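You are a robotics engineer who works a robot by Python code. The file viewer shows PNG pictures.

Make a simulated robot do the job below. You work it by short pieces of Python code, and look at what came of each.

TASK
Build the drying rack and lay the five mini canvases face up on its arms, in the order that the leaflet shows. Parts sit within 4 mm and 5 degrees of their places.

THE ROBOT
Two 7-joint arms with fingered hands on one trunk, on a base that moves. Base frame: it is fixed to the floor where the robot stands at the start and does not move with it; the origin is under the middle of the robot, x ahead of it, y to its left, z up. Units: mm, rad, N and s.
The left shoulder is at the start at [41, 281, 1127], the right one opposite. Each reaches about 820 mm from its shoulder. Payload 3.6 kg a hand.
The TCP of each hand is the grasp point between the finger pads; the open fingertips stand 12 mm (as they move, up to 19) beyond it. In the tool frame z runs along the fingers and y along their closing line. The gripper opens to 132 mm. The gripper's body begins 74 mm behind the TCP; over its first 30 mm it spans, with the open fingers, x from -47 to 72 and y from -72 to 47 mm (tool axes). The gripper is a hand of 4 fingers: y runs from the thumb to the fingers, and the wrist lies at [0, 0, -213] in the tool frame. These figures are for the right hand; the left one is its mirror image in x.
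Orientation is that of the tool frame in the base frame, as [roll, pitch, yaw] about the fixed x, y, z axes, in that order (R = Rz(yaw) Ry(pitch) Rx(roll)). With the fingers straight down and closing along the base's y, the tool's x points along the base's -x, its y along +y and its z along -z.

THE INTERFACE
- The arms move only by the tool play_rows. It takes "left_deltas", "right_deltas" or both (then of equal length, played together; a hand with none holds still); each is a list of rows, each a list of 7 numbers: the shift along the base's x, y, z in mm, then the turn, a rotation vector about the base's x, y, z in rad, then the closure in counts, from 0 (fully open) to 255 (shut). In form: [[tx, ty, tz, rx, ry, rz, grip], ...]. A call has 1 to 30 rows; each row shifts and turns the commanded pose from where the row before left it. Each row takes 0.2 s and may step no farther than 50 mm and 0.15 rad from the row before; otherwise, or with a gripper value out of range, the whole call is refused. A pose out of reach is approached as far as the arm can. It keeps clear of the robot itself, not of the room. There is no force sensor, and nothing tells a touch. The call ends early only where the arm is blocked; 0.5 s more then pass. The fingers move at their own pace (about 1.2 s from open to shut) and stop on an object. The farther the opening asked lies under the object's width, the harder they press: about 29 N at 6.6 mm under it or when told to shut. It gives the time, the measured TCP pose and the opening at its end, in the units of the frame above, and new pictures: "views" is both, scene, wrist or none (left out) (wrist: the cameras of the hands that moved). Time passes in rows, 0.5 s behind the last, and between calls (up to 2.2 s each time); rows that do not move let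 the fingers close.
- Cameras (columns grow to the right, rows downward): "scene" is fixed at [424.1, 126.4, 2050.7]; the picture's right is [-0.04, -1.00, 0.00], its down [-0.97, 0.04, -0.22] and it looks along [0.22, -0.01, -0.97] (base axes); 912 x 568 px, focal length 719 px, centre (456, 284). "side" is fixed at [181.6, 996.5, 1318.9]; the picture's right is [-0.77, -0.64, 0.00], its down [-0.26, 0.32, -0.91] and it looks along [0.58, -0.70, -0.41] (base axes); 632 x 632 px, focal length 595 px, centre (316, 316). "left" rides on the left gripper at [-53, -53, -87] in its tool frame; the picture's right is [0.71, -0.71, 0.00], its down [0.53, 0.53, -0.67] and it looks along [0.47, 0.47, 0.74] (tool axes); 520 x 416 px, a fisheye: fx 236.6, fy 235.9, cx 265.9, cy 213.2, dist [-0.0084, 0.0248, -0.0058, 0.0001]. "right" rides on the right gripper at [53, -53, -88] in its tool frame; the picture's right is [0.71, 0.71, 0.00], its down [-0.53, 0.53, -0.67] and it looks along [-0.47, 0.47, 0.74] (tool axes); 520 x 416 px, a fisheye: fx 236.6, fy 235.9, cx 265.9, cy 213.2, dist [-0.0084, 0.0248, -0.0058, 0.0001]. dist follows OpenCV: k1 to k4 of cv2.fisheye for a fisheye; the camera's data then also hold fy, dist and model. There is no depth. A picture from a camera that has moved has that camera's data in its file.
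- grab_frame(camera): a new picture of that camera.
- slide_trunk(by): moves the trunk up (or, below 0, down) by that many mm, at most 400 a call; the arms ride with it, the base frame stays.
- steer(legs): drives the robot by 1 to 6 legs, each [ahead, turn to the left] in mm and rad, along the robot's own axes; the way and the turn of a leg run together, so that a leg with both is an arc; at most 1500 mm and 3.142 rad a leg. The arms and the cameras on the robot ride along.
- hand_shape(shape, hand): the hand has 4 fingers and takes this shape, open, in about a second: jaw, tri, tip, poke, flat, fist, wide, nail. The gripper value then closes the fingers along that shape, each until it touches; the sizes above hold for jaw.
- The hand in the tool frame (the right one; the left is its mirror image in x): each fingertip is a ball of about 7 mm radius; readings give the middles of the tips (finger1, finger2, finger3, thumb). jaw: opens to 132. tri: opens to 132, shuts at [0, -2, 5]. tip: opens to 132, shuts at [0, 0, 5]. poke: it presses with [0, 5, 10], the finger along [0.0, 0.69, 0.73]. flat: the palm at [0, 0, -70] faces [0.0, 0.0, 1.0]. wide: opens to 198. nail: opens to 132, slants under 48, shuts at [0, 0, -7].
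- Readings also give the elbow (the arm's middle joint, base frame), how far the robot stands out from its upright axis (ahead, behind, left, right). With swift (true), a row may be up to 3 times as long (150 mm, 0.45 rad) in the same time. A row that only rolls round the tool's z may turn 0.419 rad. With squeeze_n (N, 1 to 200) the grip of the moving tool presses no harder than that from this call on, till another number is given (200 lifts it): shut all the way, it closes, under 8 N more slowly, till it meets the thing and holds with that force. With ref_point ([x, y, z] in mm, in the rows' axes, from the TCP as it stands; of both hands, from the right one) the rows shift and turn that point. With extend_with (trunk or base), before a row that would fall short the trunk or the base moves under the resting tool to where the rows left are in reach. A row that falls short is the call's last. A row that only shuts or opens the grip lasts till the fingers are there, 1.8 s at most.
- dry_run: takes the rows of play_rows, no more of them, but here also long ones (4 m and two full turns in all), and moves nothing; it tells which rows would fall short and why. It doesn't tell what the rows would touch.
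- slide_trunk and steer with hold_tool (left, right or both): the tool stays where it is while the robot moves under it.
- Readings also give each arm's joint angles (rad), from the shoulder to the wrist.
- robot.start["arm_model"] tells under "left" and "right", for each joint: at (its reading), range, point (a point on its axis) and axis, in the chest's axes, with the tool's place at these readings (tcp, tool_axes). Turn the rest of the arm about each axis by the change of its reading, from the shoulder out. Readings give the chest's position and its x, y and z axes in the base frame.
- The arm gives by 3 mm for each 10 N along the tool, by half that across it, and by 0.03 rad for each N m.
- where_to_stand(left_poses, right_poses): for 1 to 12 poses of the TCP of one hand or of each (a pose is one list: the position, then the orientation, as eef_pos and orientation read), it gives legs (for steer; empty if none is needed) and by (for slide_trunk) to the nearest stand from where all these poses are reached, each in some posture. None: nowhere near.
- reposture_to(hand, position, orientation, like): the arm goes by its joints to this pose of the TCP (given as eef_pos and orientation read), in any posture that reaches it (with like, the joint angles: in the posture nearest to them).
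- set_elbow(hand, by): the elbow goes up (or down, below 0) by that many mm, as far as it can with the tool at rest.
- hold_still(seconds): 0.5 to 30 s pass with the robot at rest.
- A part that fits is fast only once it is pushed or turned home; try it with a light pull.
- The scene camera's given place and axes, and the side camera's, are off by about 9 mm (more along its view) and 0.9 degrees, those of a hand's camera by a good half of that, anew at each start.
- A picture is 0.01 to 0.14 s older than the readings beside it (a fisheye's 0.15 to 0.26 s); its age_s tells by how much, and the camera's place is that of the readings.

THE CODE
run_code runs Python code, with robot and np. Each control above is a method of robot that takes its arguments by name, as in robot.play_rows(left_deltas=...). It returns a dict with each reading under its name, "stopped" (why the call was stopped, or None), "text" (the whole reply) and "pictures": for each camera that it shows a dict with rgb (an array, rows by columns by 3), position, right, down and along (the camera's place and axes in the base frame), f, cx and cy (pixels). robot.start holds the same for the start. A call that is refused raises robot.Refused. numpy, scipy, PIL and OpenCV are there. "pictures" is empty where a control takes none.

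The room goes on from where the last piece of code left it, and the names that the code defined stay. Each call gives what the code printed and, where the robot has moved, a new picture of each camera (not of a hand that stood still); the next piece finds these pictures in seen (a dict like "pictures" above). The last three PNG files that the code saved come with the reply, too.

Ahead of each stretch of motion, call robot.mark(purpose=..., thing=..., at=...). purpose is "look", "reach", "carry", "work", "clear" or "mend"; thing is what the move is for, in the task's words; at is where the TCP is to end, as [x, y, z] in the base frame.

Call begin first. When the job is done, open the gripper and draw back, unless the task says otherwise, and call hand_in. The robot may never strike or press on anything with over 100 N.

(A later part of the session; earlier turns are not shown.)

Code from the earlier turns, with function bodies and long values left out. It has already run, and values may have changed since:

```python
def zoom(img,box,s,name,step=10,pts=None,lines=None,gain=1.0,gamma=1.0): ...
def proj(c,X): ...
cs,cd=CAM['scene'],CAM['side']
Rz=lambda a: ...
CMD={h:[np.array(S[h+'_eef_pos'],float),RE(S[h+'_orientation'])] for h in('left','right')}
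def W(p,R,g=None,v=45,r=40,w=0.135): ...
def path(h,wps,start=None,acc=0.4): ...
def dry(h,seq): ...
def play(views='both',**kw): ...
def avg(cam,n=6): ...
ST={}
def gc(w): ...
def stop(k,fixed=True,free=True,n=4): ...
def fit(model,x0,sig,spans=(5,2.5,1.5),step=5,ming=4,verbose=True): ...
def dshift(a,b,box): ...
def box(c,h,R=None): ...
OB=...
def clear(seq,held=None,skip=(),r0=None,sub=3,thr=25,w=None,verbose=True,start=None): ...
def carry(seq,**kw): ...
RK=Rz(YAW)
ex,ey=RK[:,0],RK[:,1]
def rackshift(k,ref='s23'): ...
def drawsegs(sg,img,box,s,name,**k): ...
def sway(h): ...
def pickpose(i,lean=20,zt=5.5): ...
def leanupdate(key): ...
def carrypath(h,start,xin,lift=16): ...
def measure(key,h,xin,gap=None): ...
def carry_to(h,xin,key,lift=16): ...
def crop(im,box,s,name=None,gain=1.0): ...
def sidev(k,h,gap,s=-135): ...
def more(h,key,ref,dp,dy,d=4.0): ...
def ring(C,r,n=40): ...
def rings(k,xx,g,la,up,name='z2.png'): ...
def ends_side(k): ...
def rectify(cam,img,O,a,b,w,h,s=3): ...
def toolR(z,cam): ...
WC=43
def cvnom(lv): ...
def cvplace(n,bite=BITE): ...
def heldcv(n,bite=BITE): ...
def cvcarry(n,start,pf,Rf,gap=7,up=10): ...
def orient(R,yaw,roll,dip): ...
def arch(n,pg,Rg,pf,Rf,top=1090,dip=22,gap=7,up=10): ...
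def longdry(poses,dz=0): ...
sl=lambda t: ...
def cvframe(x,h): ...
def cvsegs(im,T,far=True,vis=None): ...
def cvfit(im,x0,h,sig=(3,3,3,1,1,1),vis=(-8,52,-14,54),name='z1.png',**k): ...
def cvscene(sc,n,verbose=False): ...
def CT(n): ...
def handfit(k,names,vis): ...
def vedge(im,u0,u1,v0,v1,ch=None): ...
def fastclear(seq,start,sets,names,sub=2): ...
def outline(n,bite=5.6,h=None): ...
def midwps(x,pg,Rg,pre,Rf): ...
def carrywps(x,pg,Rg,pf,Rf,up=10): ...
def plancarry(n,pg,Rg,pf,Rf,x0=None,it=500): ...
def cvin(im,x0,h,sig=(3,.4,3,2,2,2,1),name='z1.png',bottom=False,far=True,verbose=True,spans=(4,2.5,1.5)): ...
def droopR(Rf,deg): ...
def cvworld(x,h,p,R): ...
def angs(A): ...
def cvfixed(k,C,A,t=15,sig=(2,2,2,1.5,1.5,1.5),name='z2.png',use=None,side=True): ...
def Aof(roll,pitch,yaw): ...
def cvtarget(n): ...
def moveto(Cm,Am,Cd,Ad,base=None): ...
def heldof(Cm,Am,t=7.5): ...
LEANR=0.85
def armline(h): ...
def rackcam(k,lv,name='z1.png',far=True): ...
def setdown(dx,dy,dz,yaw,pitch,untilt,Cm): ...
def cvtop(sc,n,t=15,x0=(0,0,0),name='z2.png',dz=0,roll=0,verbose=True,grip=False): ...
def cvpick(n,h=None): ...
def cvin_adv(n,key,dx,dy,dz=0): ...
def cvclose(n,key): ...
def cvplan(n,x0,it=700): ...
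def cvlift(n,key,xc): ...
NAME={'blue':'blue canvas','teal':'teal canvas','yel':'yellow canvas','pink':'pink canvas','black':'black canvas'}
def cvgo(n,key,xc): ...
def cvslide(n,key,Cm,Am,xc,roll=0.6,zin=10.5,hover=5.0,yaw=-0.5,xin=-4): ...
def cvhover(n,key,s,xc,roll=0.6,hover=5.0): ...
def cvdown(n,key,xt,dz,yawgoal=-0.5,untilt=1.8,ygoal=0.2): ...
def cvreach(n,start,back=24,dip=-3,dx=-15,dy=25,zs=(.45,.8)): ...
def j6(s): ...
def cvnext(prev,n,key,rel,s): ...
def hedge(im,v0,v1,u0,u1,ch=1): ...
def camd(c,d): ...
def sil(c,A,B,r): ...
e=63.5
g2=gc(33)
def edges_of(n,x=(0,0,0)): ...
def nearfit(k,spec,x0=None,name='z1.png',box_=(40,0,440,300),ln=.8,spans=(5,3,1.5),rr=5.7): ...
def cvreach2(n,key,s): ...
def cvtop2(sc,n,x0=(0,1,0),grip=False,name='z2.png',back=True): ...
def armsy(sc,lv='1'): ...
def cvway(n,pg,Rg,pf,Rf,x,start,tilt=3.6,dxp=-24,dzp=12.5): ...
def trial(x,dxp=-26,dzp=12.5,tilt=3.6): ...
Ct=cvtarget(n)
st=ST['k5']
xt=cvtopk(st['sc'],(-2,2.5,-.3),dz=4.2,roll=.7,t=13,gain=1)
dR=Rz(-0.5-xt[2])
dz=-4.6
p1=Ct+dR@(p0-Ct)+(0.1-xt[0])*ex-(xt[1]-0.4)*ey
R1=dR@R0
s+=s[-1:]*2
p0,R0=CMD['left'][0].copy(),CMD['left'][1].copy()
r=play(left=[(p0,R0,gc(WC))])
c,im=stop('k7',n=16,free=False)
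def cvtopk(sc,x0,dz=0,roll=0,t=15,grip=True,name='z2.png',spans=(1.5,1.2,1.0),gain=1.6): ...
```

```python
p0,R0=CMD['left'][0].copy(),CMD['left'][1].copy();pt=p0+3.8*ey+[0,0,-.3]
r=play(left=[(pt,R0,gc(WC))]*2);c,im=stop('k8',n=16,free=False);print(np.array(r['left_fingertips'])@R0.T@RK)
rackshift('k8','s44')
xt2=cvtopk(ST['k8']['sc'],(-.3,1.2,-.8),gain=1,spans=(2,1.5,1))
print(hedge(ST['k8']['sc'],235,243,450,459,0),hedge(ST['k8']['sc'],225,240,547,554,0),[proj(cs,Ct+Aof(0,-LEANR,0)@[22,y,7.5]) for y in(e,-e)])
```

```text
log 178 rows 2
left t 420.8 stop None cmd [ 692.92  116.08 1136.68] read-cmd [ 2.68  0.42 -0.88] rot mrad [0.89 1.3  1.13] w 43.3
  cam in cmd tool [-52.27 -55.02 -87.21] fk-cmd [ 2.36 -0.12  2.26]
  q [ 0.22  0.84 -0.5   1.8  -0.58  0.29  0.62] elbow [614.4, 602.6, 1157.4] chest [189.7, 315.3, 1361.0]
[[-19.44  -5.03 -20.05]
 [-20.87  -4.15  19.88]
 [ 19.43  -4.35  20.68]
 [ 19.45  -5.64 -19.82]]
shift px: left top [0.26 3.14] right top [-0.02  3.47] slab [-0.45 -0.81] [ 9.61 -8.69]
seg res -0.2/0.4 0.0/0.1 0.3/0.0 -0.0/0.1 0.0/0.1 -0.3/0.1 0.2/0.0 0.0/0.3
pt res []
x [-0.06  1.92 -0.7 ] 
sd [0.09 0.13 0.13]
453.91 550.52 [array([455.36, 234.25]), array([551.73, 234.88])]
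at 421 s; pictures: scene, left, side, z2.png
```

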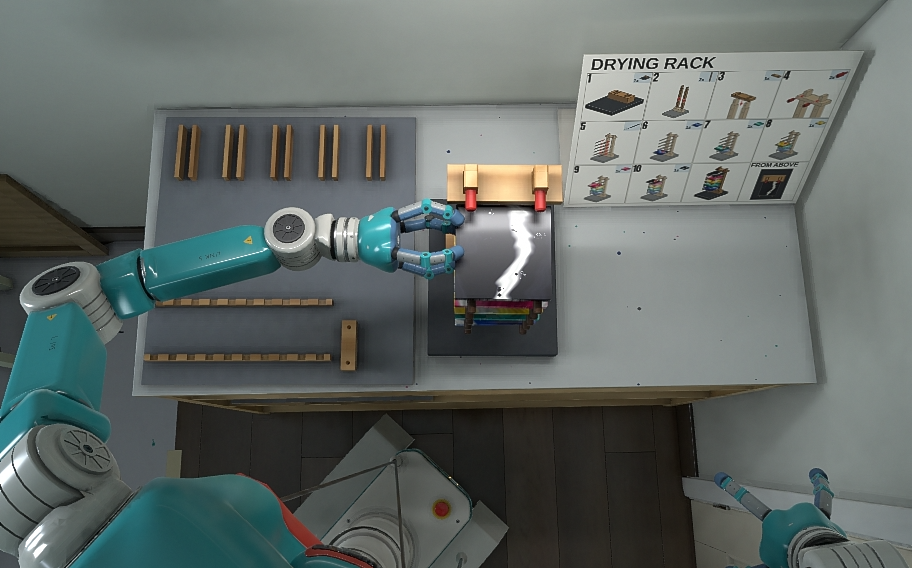

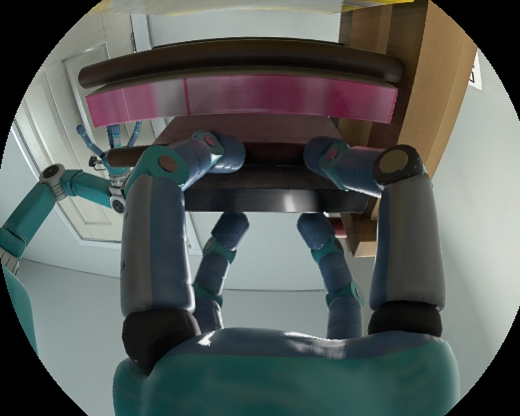

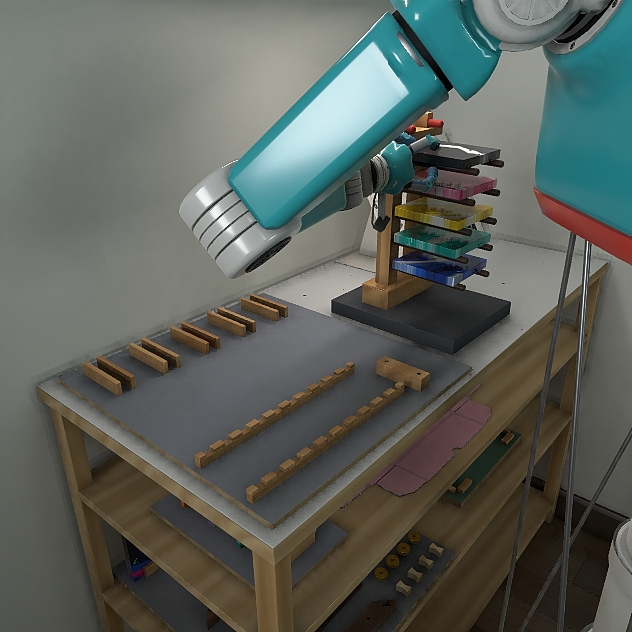

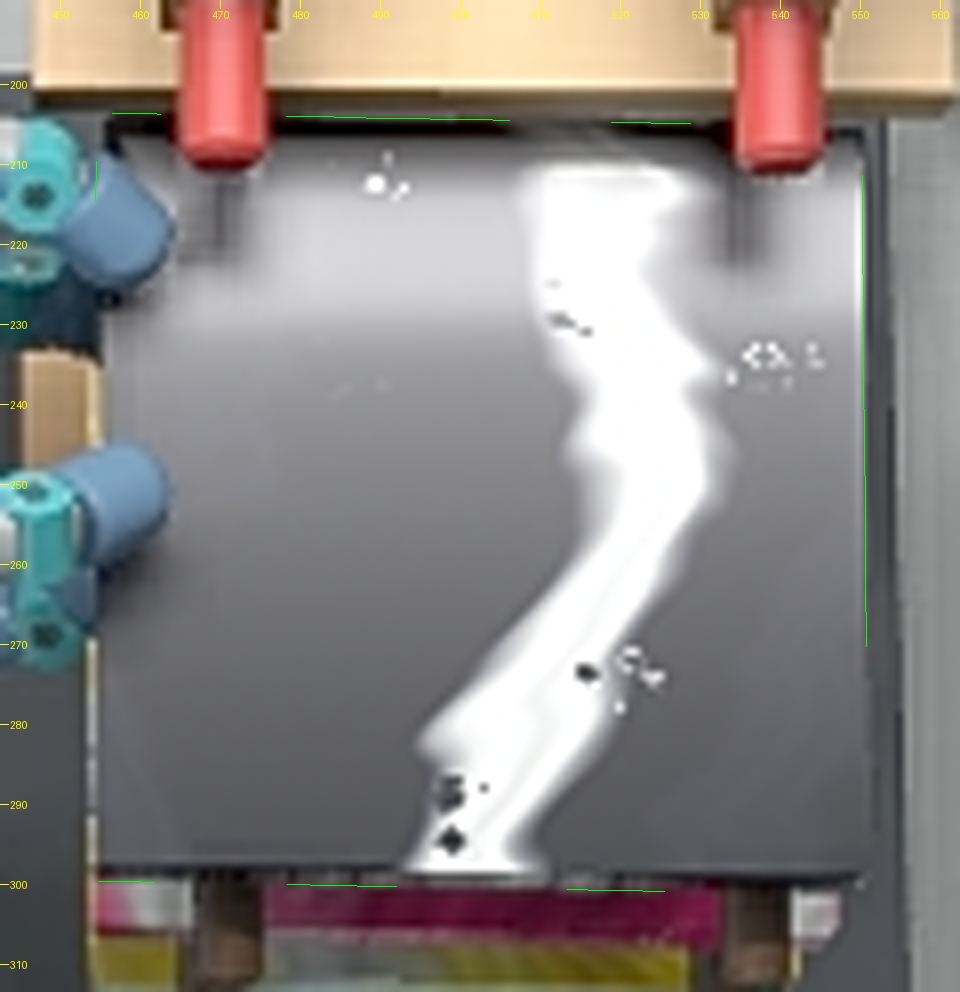

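```python
p0,R0=CMD['left'][0].copy(),CMD['left'][1].copy()
pt=p0-0.6*ey;pa=pt+[0,0,4.2];pb=pa-0.9*ex-2.3*ey
s2=[(p0,R0,g2),(pt+[0,0,2.4],R0,g2),(pa,R0,g2),(pa,R0,g2),(pa+.6*(pb-pa),R0,g2),(pb,R0,g2),(pb,R0,g2)]
clear(s2[1:],w=33,thr=14,start=s2[0])
robot.mark(purpose='mend',thing=NAME['black'],at=list(map(float,pb)))
r=play(left=s2);c,im=stop('k9',n=16,free=False);print(np.array(r['left_fingertips'])@R0.T@RK)
rackshift('k9','s44');xt2=cvtopk(ST['k9']['sc'],(-.6,.3,-.5),gain=1,spans=(2,1.5,1),dz=.6,roll=.8)
print(hedge(ST['k9']['sc'],235,243,450,459,0),hedge(ST['k9']['sc'],225,240,547,554,0),dshift(ST['k8']['sc'],ST['k9']['sc'],(490,225,545,295)))
```

```text
rows 6 {('hand', 'cap'): (10.8, 1), ('hand', 'armL1'): (-0.4, 4), ('hand', 'cvpink'): (9.8, 0), ('hand', 'cvblack'): (-1.1, 1)} 
 margins [1.37 1.24 2.06 0.7  2.28 1.73 2.37] ikerr 0.0 qend [ 0.23  0.85 -0.51  1.81 -0.57  0.27  0.63] elbow [ 617.  602. 1157.]
log 179 rows 7
left t 422.5 stop None cmd [ 691.91  113.22 1140.88] read-cmd [ 1.99 -1.32 -1.68] rot mrad [0.89 1.3  1.13] w 33.7
  cam in cmd tool [-51.39 -55.4  -85.7 ] fk-cmd [ 2.31 -0.01  1.41]
  q [ 0.23  0.85 -0.51  1.81 -0.58  0.27  0.64] elbow [617.7, 602.3, 1158.9] chest [189.8, 315.2, 1361.0]
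[[-16.63  -5.4  -18.03]
 [-15.75  -4.69  16.41]
 [ 15.79  -4.96  16.  ]
 [ 16.72  -5.91 -16.16]]
shift px: left top [0.54 3.81] right top [0.37 3.76] slab [-0.48 -0.82] [10.4  -9.03]
seg res 0.1/0.2 -0.3/0.2 0.4/0.0 -0.7/0.1 0.1/0.2 -0.0/0.2 0.1/0.0 -0.9/0.0
pt res []
x [-1.68  0.17  0.54] 
sd [0.08 0.15 0.18]
455.88 551.52 [1.43 1.16]
at 423 s; pictures: scene, left, side, z2.png
```

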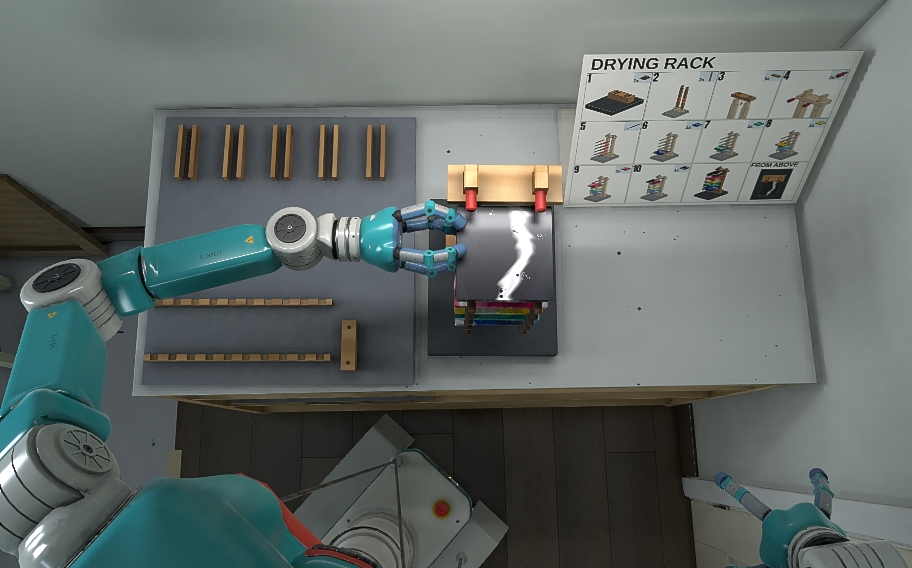

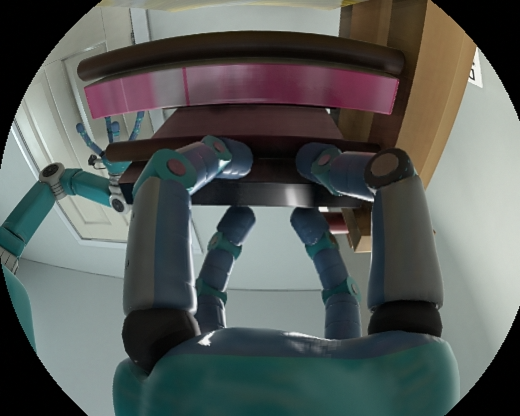

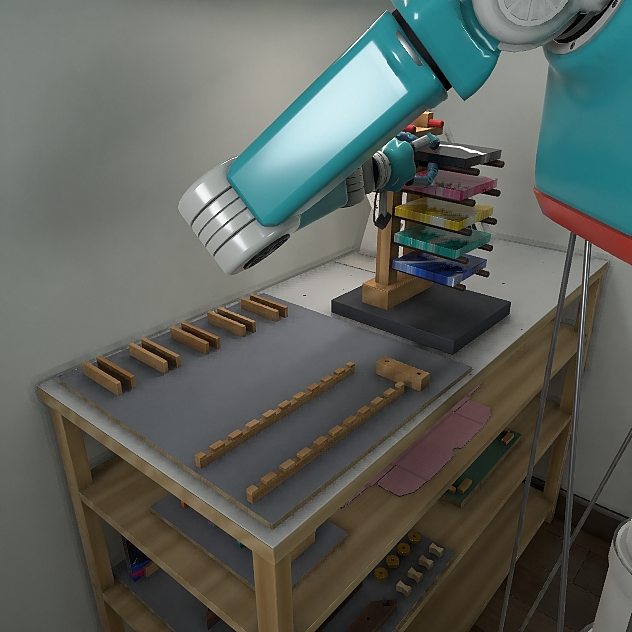

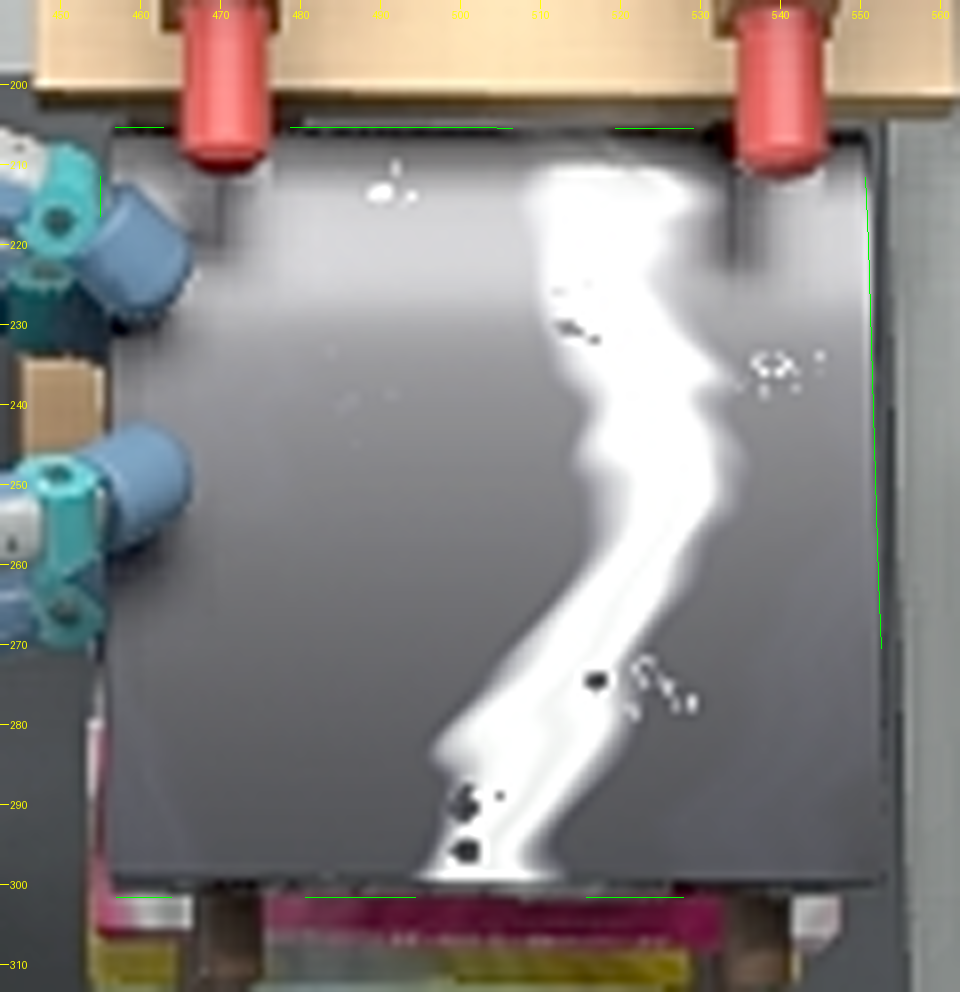

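```python
p0,R0=CMD['left'][0].copy(),CMD['left'][1].copy();p1=p0+0.8*ex
rel=[(p1,R0,g2),(p1+[0,0,-2],R0,g2),(p1+[0,0,-3.8],R0,g2),(p1+3*ey+[0,0,-3.8],R0,gc(WC))]
robot.mark(purpose='clear',thing=NAME['black'],at=list(map(float,p0+120*ey)))
r=play(left=rel);c,im=stop('k10',n=16,free=False);print(r['left_gripper_width'])
rackshift('k10','s44');xt2=cvtopk(ST['k10']['sc'],(-.8,.5,0),gain=1,spans=(2,1.5,1))
print(hedge(ST['k10']['sc'],235,243,450,459,0),hedge(ST['k10']['sc'],225,240,547,554,0),dshift(ST['k8']['sc'],ST['k10']['sc'],(490,225,545,295)))
```

```text
log 180 rows 4
left t 423.7 stop None cmd [ 692.82  116.18 1137.08] read-cmd [ 2.58  0.02 -0.18] rot mrad [0.89 1.3  1.13] w 43.6
  cam in cmd tool [-51.07 -55.51 -87.44] fk-cmd [2.71 0.05 2.29]
  q [ 0.22  0.84 -0.5   1.81 -0.57  0.29  0.62] elbow [613.0, 600.5, 1156.0] chest [189.8, 315.2, 1361.0]
43.6
shift px: left top [0.3  3.14] right top [0.18 3.38] slab [-0.48 -0.82] [10.31 -9.09]
seg res -0.1/0.2 -0.0/0.1 0.6/0.1 -0.6/0.4 0.1/0.3 -0.1/0.2 0.1/0.1 -0.9/0.5
pt res []
x [-1.22  0.57  0.14] 
sd [0.08 0.15 0.14]
455.85 551.5 [1.09 0.79]
at 424 s; pictures: scene, left, side, z2.png
```

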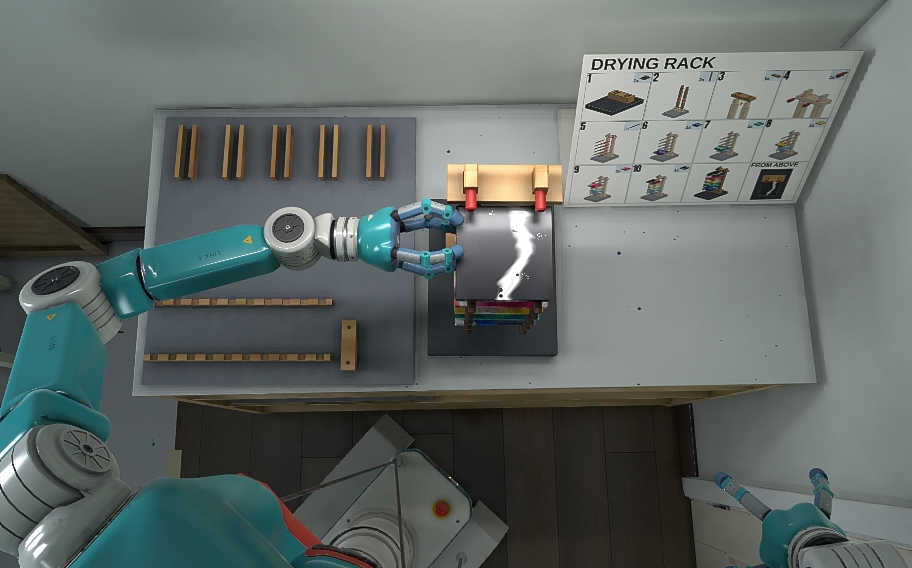

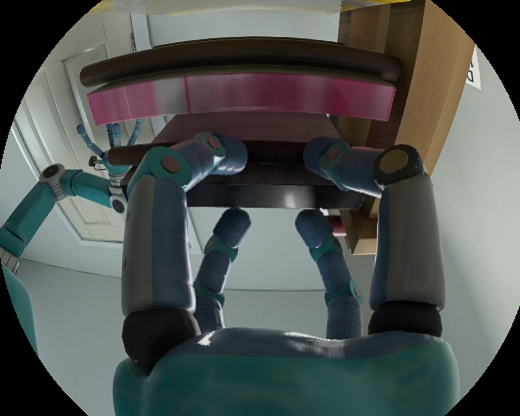

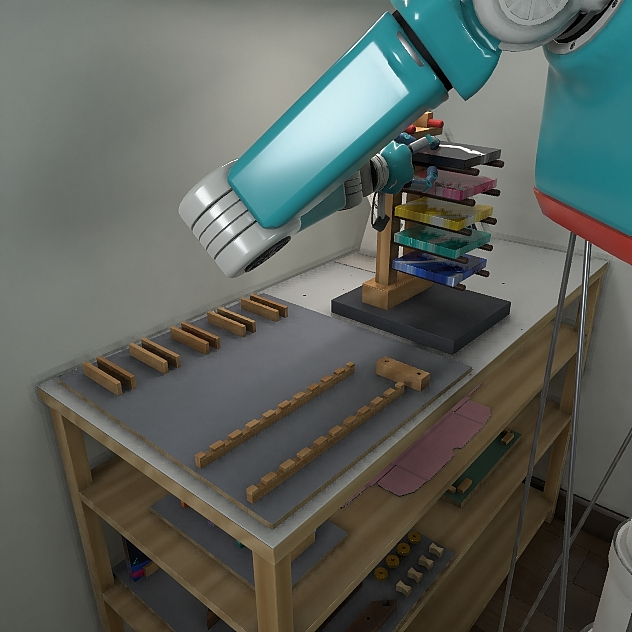

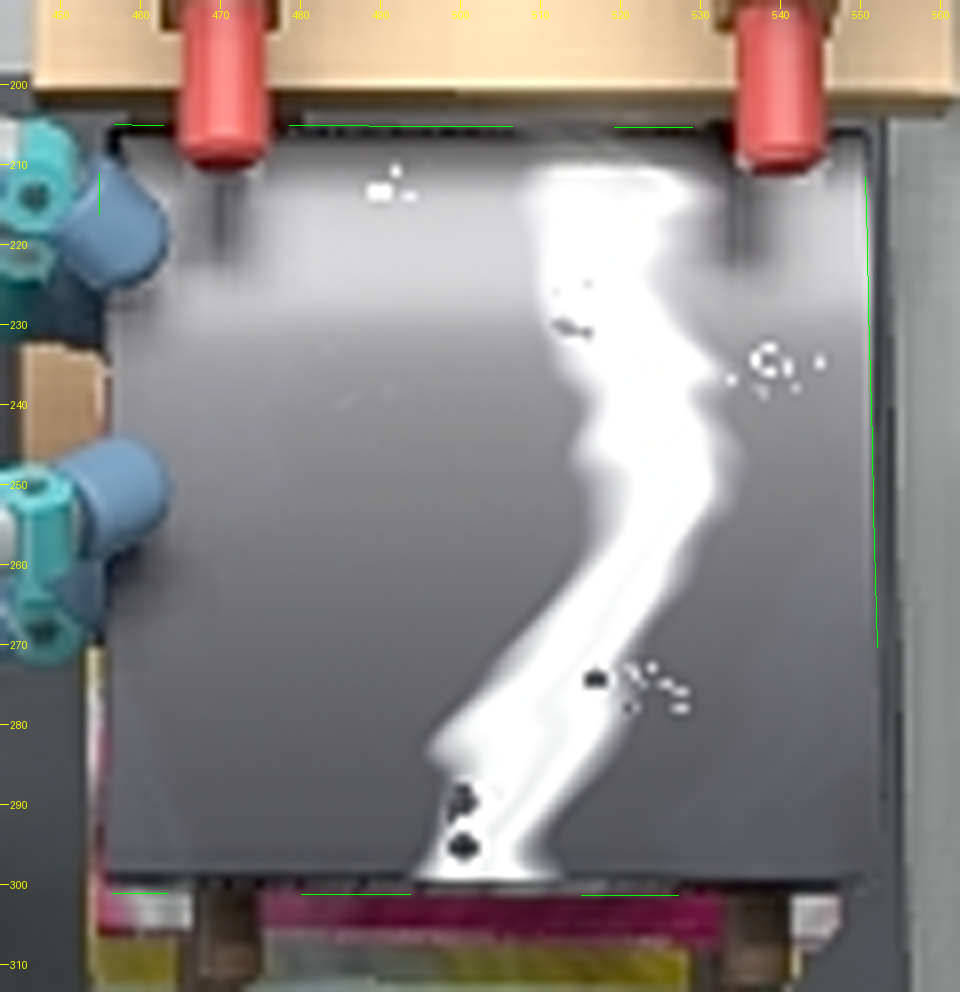

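```python
p0,R0=CMD['left'][0].copy(),CMD['left'][1].copy()
s=path('left',[W(p0+26*ey+[0,0,.5],R0,gc(WC),v=18,r=8),W(p0+60*ey-8*ex,R0,gc(WC),v=36,r=15),W(p0+165*ey-45*ex+[0,0,-5],R0,0,v=40)]);s+=s[-1:]*2
clear(s,thr=20);j6(s);t=dry('left',s);print(t);assert t.startswith('every')
robot.mark(purpose='clear',thing='drying rack',at=list(map(float,s[-1][0])))
r=play(left=s);c,im=stop('f0',n=20);rackshift('f0','s44');print(r['left_gripper_width'],r['right_gripper_width'])
xt2=cvtopk(ST['f0']['sc'],(-1.2,.3,0),gain=1,spans=(2,1.5,1),grip=False,name=None)
zoom(ST['f0']['sd'],(320,100,530,360),4,'z1.png',step=20,gain=1.3)
zoom(im,(100,0,440,260),3.5,'z2.png',step=20,gain=1.4)
zoom(ST['f0']['sc'],(420,150,580,365),5,'z3.png',step=20,gain=1.2,gamma=.8)
```

```text
rows 9 {('hand', 'cap'): (9.3, 0), ('hand', 'pegL'): (18.7, 0), ('hand', 'armL1'): (6.5, 0), ('hand', 'cvpink'): (7.4, 0), ('hand', 'cvblack'): (4.9, 0)} 
 margins [0.76 1.25 2.08 0.46 2.29 1.46 2.39] ikerr 0.0 qend [-0.39  0.94 -0.1   2.06 -0.47  0.55  0.46] elbow [ 515.  737. 1184.]
  J6 max 0.55 largest step 0.14 end [-0.39  0.93 -0.09  2.06 -0.48  0.55  0.47]
  J6 max 0.55 largest step 0.14 end [-0.39  0.94 -0.1   2.06 -0.47  0.55  0.46]
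  J6 max 0.54 largest step 0.14 end [-0.39  0.95 -0.1   2.06 -0.45  0.54  0.45]
every row is in reach
log 181 rows 9
left t 426.0 stop None cmd [ 654.14  282.78 1132.08] read-cmd [ 1.16 -0.08  0.92] rot mrad [0.91 2.3  1.13] w 128.5
  cam in cmd tool [-52.06 -52.91 -88.1 ] fk-cmd [1.44 0.25 2.54]
  q [-0.39  0.93 -0.08  2.06 -0.48  0.55  0.49] elbow [513.7, 735.6, 1182.4] chest [189.4, 315.2, 1361.7]
shift px: left top [0.39 3.05] right top [0.33 3.44] slab [-0.49 -0.76] [10.32 -9.11]
128.5 132.0
seg res -0.3/0.2 0.1/0.1 0.2/0.1 0.3/0.4 -0.3/0.2 -0.2/0.1 0.2/0.0 -0.0/0.1
pt res []
x [-1.14  0.21 -0.3 ] 
sd [0.08 0.13 0.12]
at 426 s; pictures: scene, left, side, z1.png, z2.png, z3.png
```

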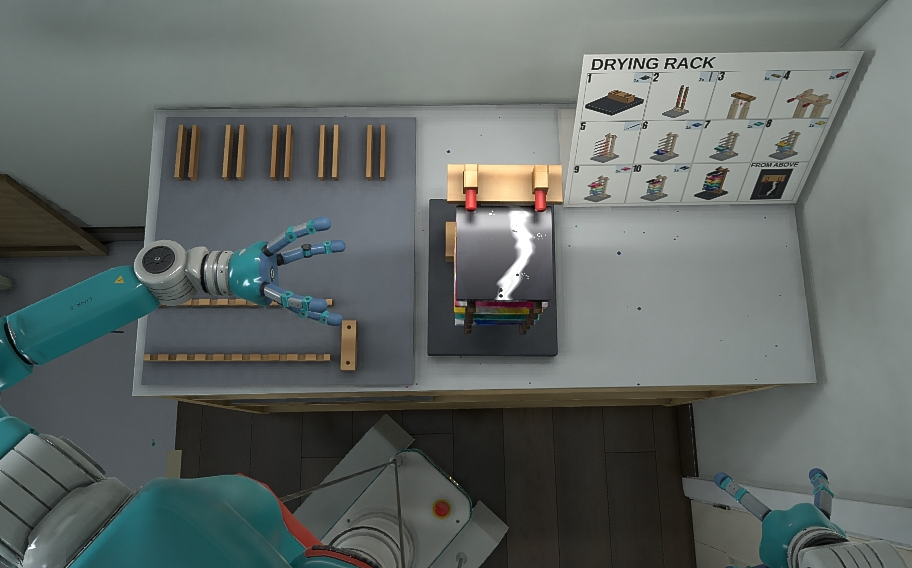

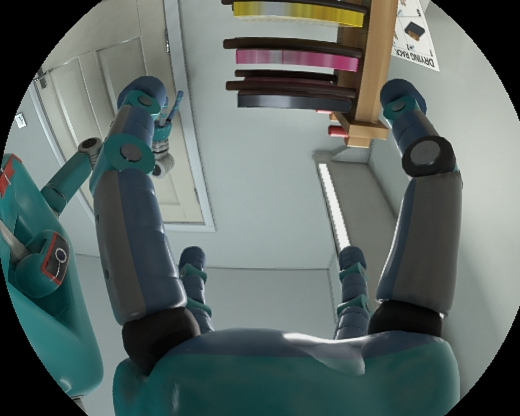

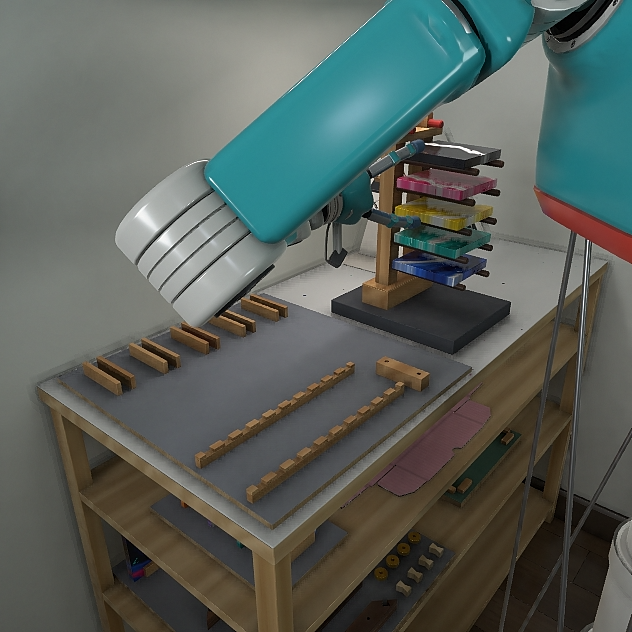

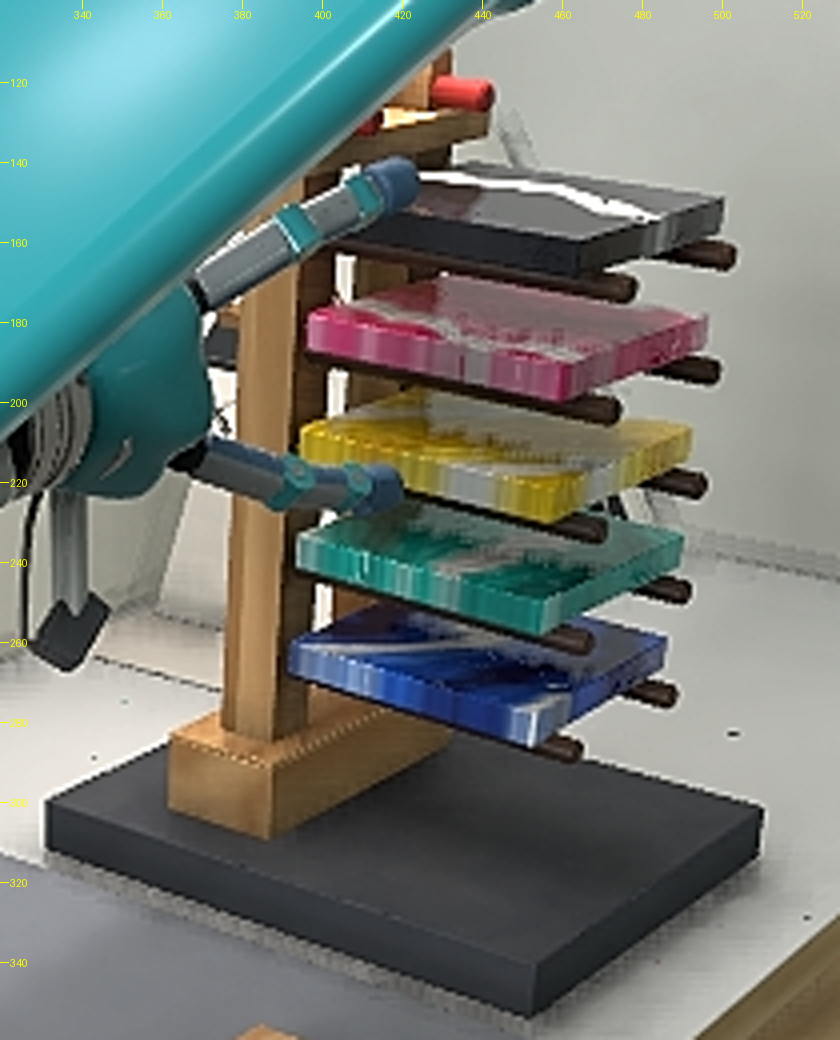

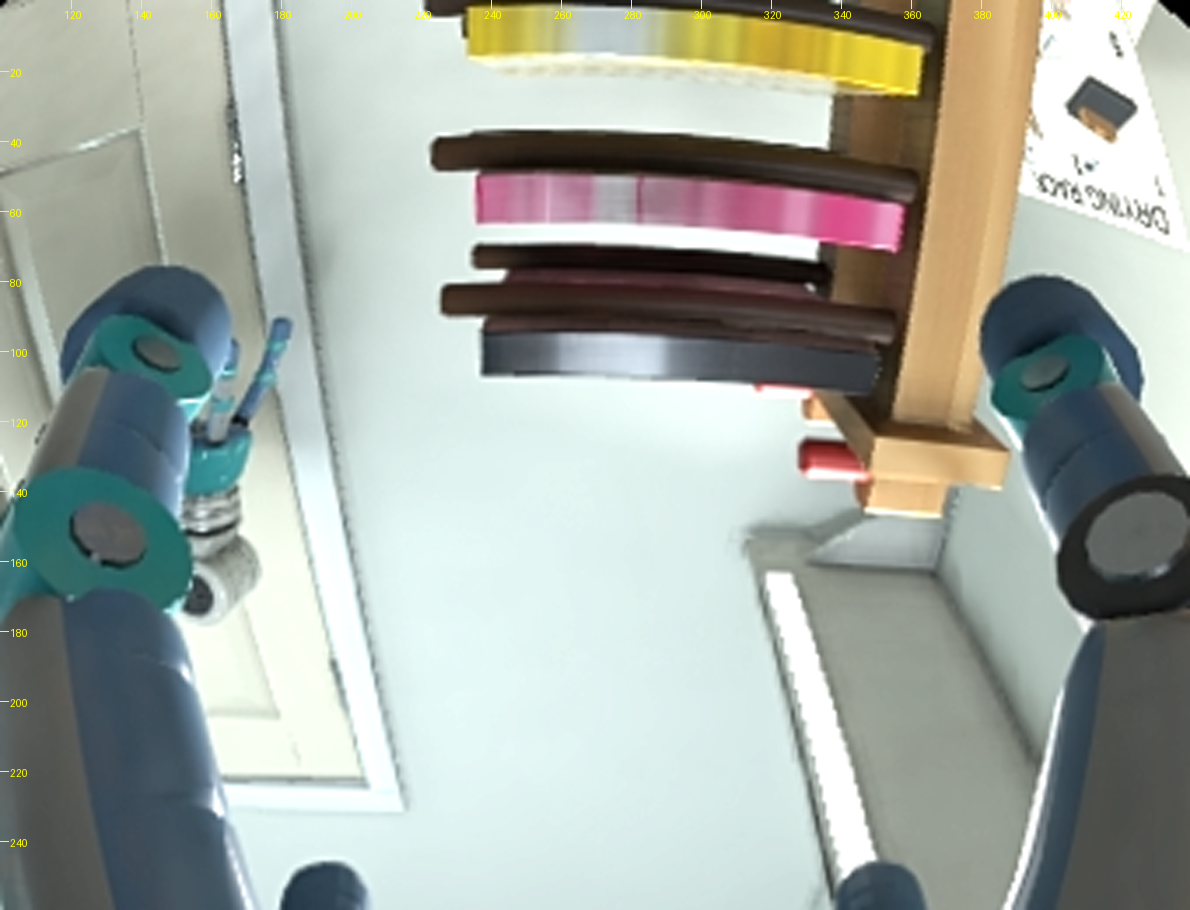

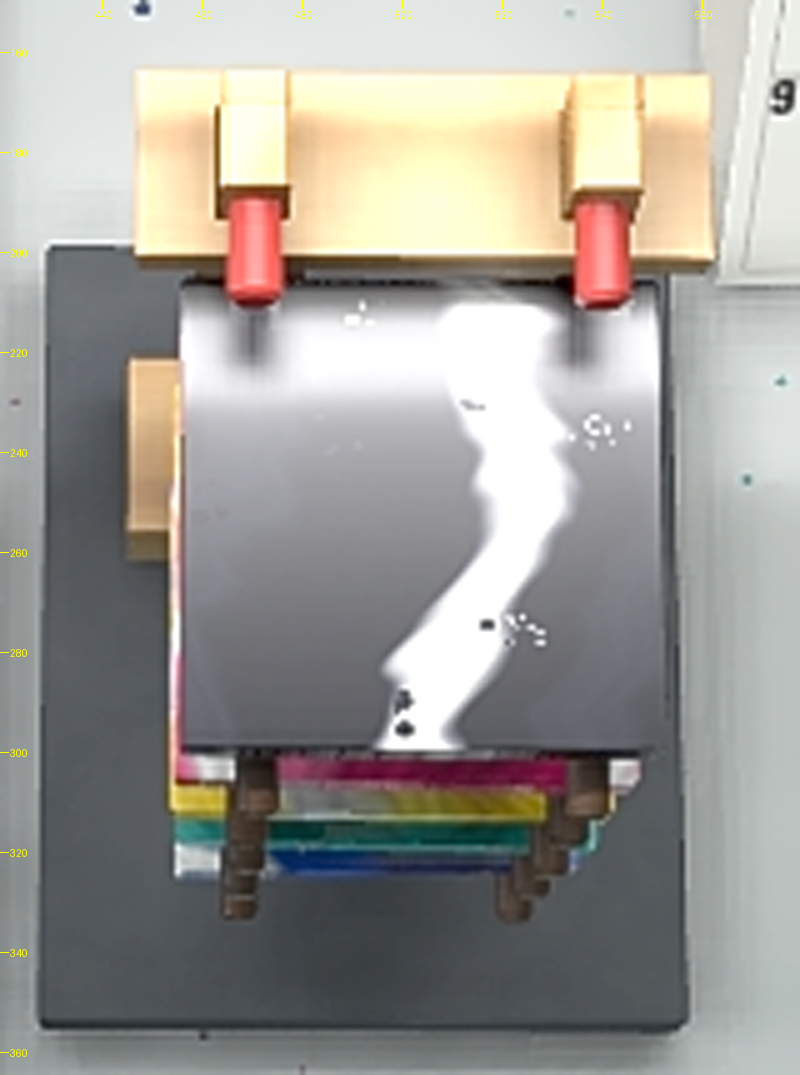

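```python
sc=avg('scene',24)['rgb'];sd=avg('side',16)['rgb']
zoom(sc,(565,110,850,210),5,'z1.png',step=0)
def final(n,x0):
    Ct=cvtarget(n)
    def mm(x):
        Q=Aof(0,-LEANR,x[2]);O=Ct+RK@[x[0],x[1],x[3]];T=lambda a,b,z:O+Q@np.array([a,b,z*7.5])
        sg=[(cs,sc,T(-e,30,-1),T(-e,-28,-1),.3)]
        sg+=[(cd,sd,T(*a),T(*b),.3) for a,b in [((-e,58,-1),(-e,-20,-1)),((-e,-e,-.7),(-e,-e,.7)),((-58,e,-1),(0,e,-1)),((-58,-e,1),(-25,-e,1))]]
        return sg,[]
    x=fit(mm,x0,[1.5,1.5,1,1],spans=(1.5,1.2,1),step=2,ming=2,verbose=False);return x,mm(x)[0]
S_all=[]
for n,x0 in dict(blue=(-.2,.8,1.5,0),teal=(-.6,.5,-1,0),yel=(-.5,1.5,-.4,0),pink=(-.55,.9,-.8,0),black=(-1.1,.2,-.3,0)).items():
    x,sg=final(n,x0);S_all+=sg;print(n,x.round(1),'gap to posts %.1f'%(10-0.45*(cvtarget(n)[2]-855)*.015-x[0]))
drawsegs(S_all,sd,(385,130,510,300),6,'z2.png',step=20,gain=1.3)
print('drift since last picture',dshift(ST['f0']['sc'],sc,(445,160,565,335)))
```

```text
blue [ 1.4 -0.2  1.  -4.3] gap to posts 8.1
teal [ 0.5 -0.5  0.2 -3.2] gap to posts 8.6
yel [ 0.4  2.2  0.4 -3.5] gap to posts 8.4
pink [ 2.3 -2.4 -1.1 -3.7] gap to posts 6.1
black [ 0.3  0.2 -0.3 -3. ] gap to posts 7.8
drift since last picture [ 0. -0.]
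at 426 s; pictures: z1.png, z2.png
```

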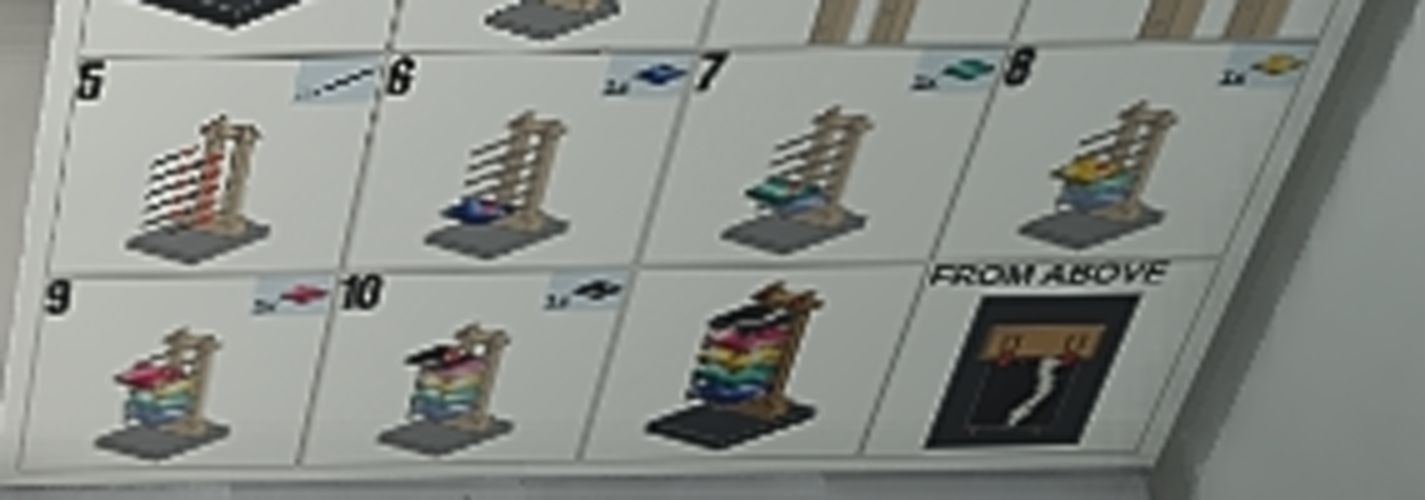

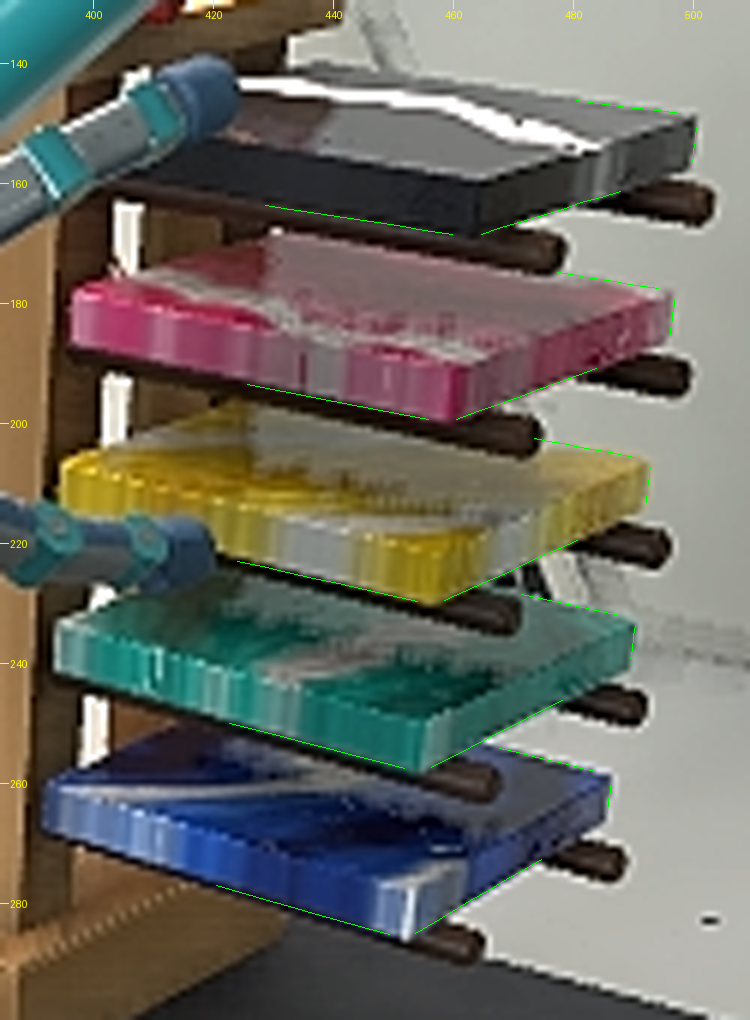

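```python
def final2(n,x0,img,x1=58):
    Ct=cvtarget(n)
    def mm(x):
        Q=Aof(x[5],x[4],x[2]);O=Ct+RK@[x[0],x[1],x[3]];T=lambda a,b,z:O+Q@np.array([a,b,z*7.5])
        L=[((-e,58,-1),(-e,-20,-1)),((-e,-e,-.7),(-e,-e,.7)),((-58,e,-1),(x1,e,-1)),((-58,-e,1),(-25,-e,1)),((-e,-58,1),(-e,58,1)),((-58,e,1),(x1,e,1))]
        if x1>50:L+=[((e,e,-.7),(e,e,.7))]
        return [(cd,img,T(*a),T(*b),.3) for a,b in L],[]
    x=fit(mm,list(x0)+[-2,-2,0],[.5,.5,.5,2,1.5,.5],spans=(1.8,1.3,1),step=2,ming=2,verbose=False);return x,mm(x)[0]
X0=dict(blue=(-.2,.8,1.5),teal=(-.6,.5,-1),yel=(-.5,1.5,-.4),pink=(-.55,.9,-.8),black=(-1.1,.2,-.3));S_all=[]
for n in X0:
    x,sg=final2(n,X0[n],sd,58 if n in('blue','teal','pink') else 0);S_all+=sg;print(n,x.round(1))
x,_=final2('yel',X0['yel'],ST['k10']['sd']);print('yel, whole edge',x.round(1))
drawsegs(S_all,sd,(385,130,510,300),6,'z2.png',step=20,gain=1.3)
for n,b in dict(pink=(440,180,500,200),yel=(440,208,497,230),teal=(440,235,493,258),blue=(440,262,490,287)).items(): print(n,'shift since k4',dshift(ST['k4']['sd'],sd,b) if n!='pink' else dshift(ST['k5']['sd'],sd,b))
print('pink scene',dshift(ST['k5']['sc'],sc,(535,302,552,312)))
```

```text
blue [ 0.5  1.1  1.6 -2.4 -2.2  0.3]
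teal [-0.3  0.5 -0.6 -1.6 -2.1 -0. ]
yel [ 0.5  1.8  0.8 -3.1 -1.6  0.3]
pink [-0.3  0.9  0.8 -2.3 -1.4  0.8]
black [-0.1  0.4  0.  -2.2 -1.8 -0. ]
yel, whole edge [ 0.3  1.6  0.7 -2.7 -1.9  0.3]
pink shift since k4 [0.06 0.16]
yel shift since k4 [ 0.12 -0.09]
teal shift since k4 [0.09 0.05]
blue shift since k4 [ 0.06 -0.02]
pink scene [0.07 0.02]
at 426 s; pictures: z2.png
```

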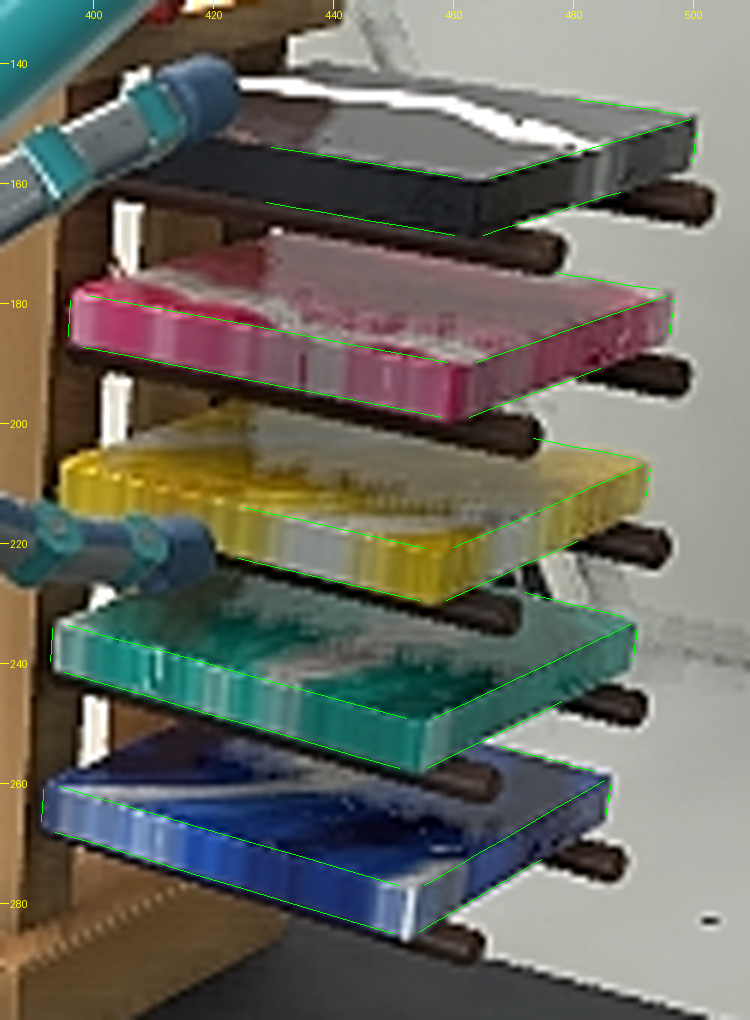

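Request:
hand_in()

```text
Handed in.
```

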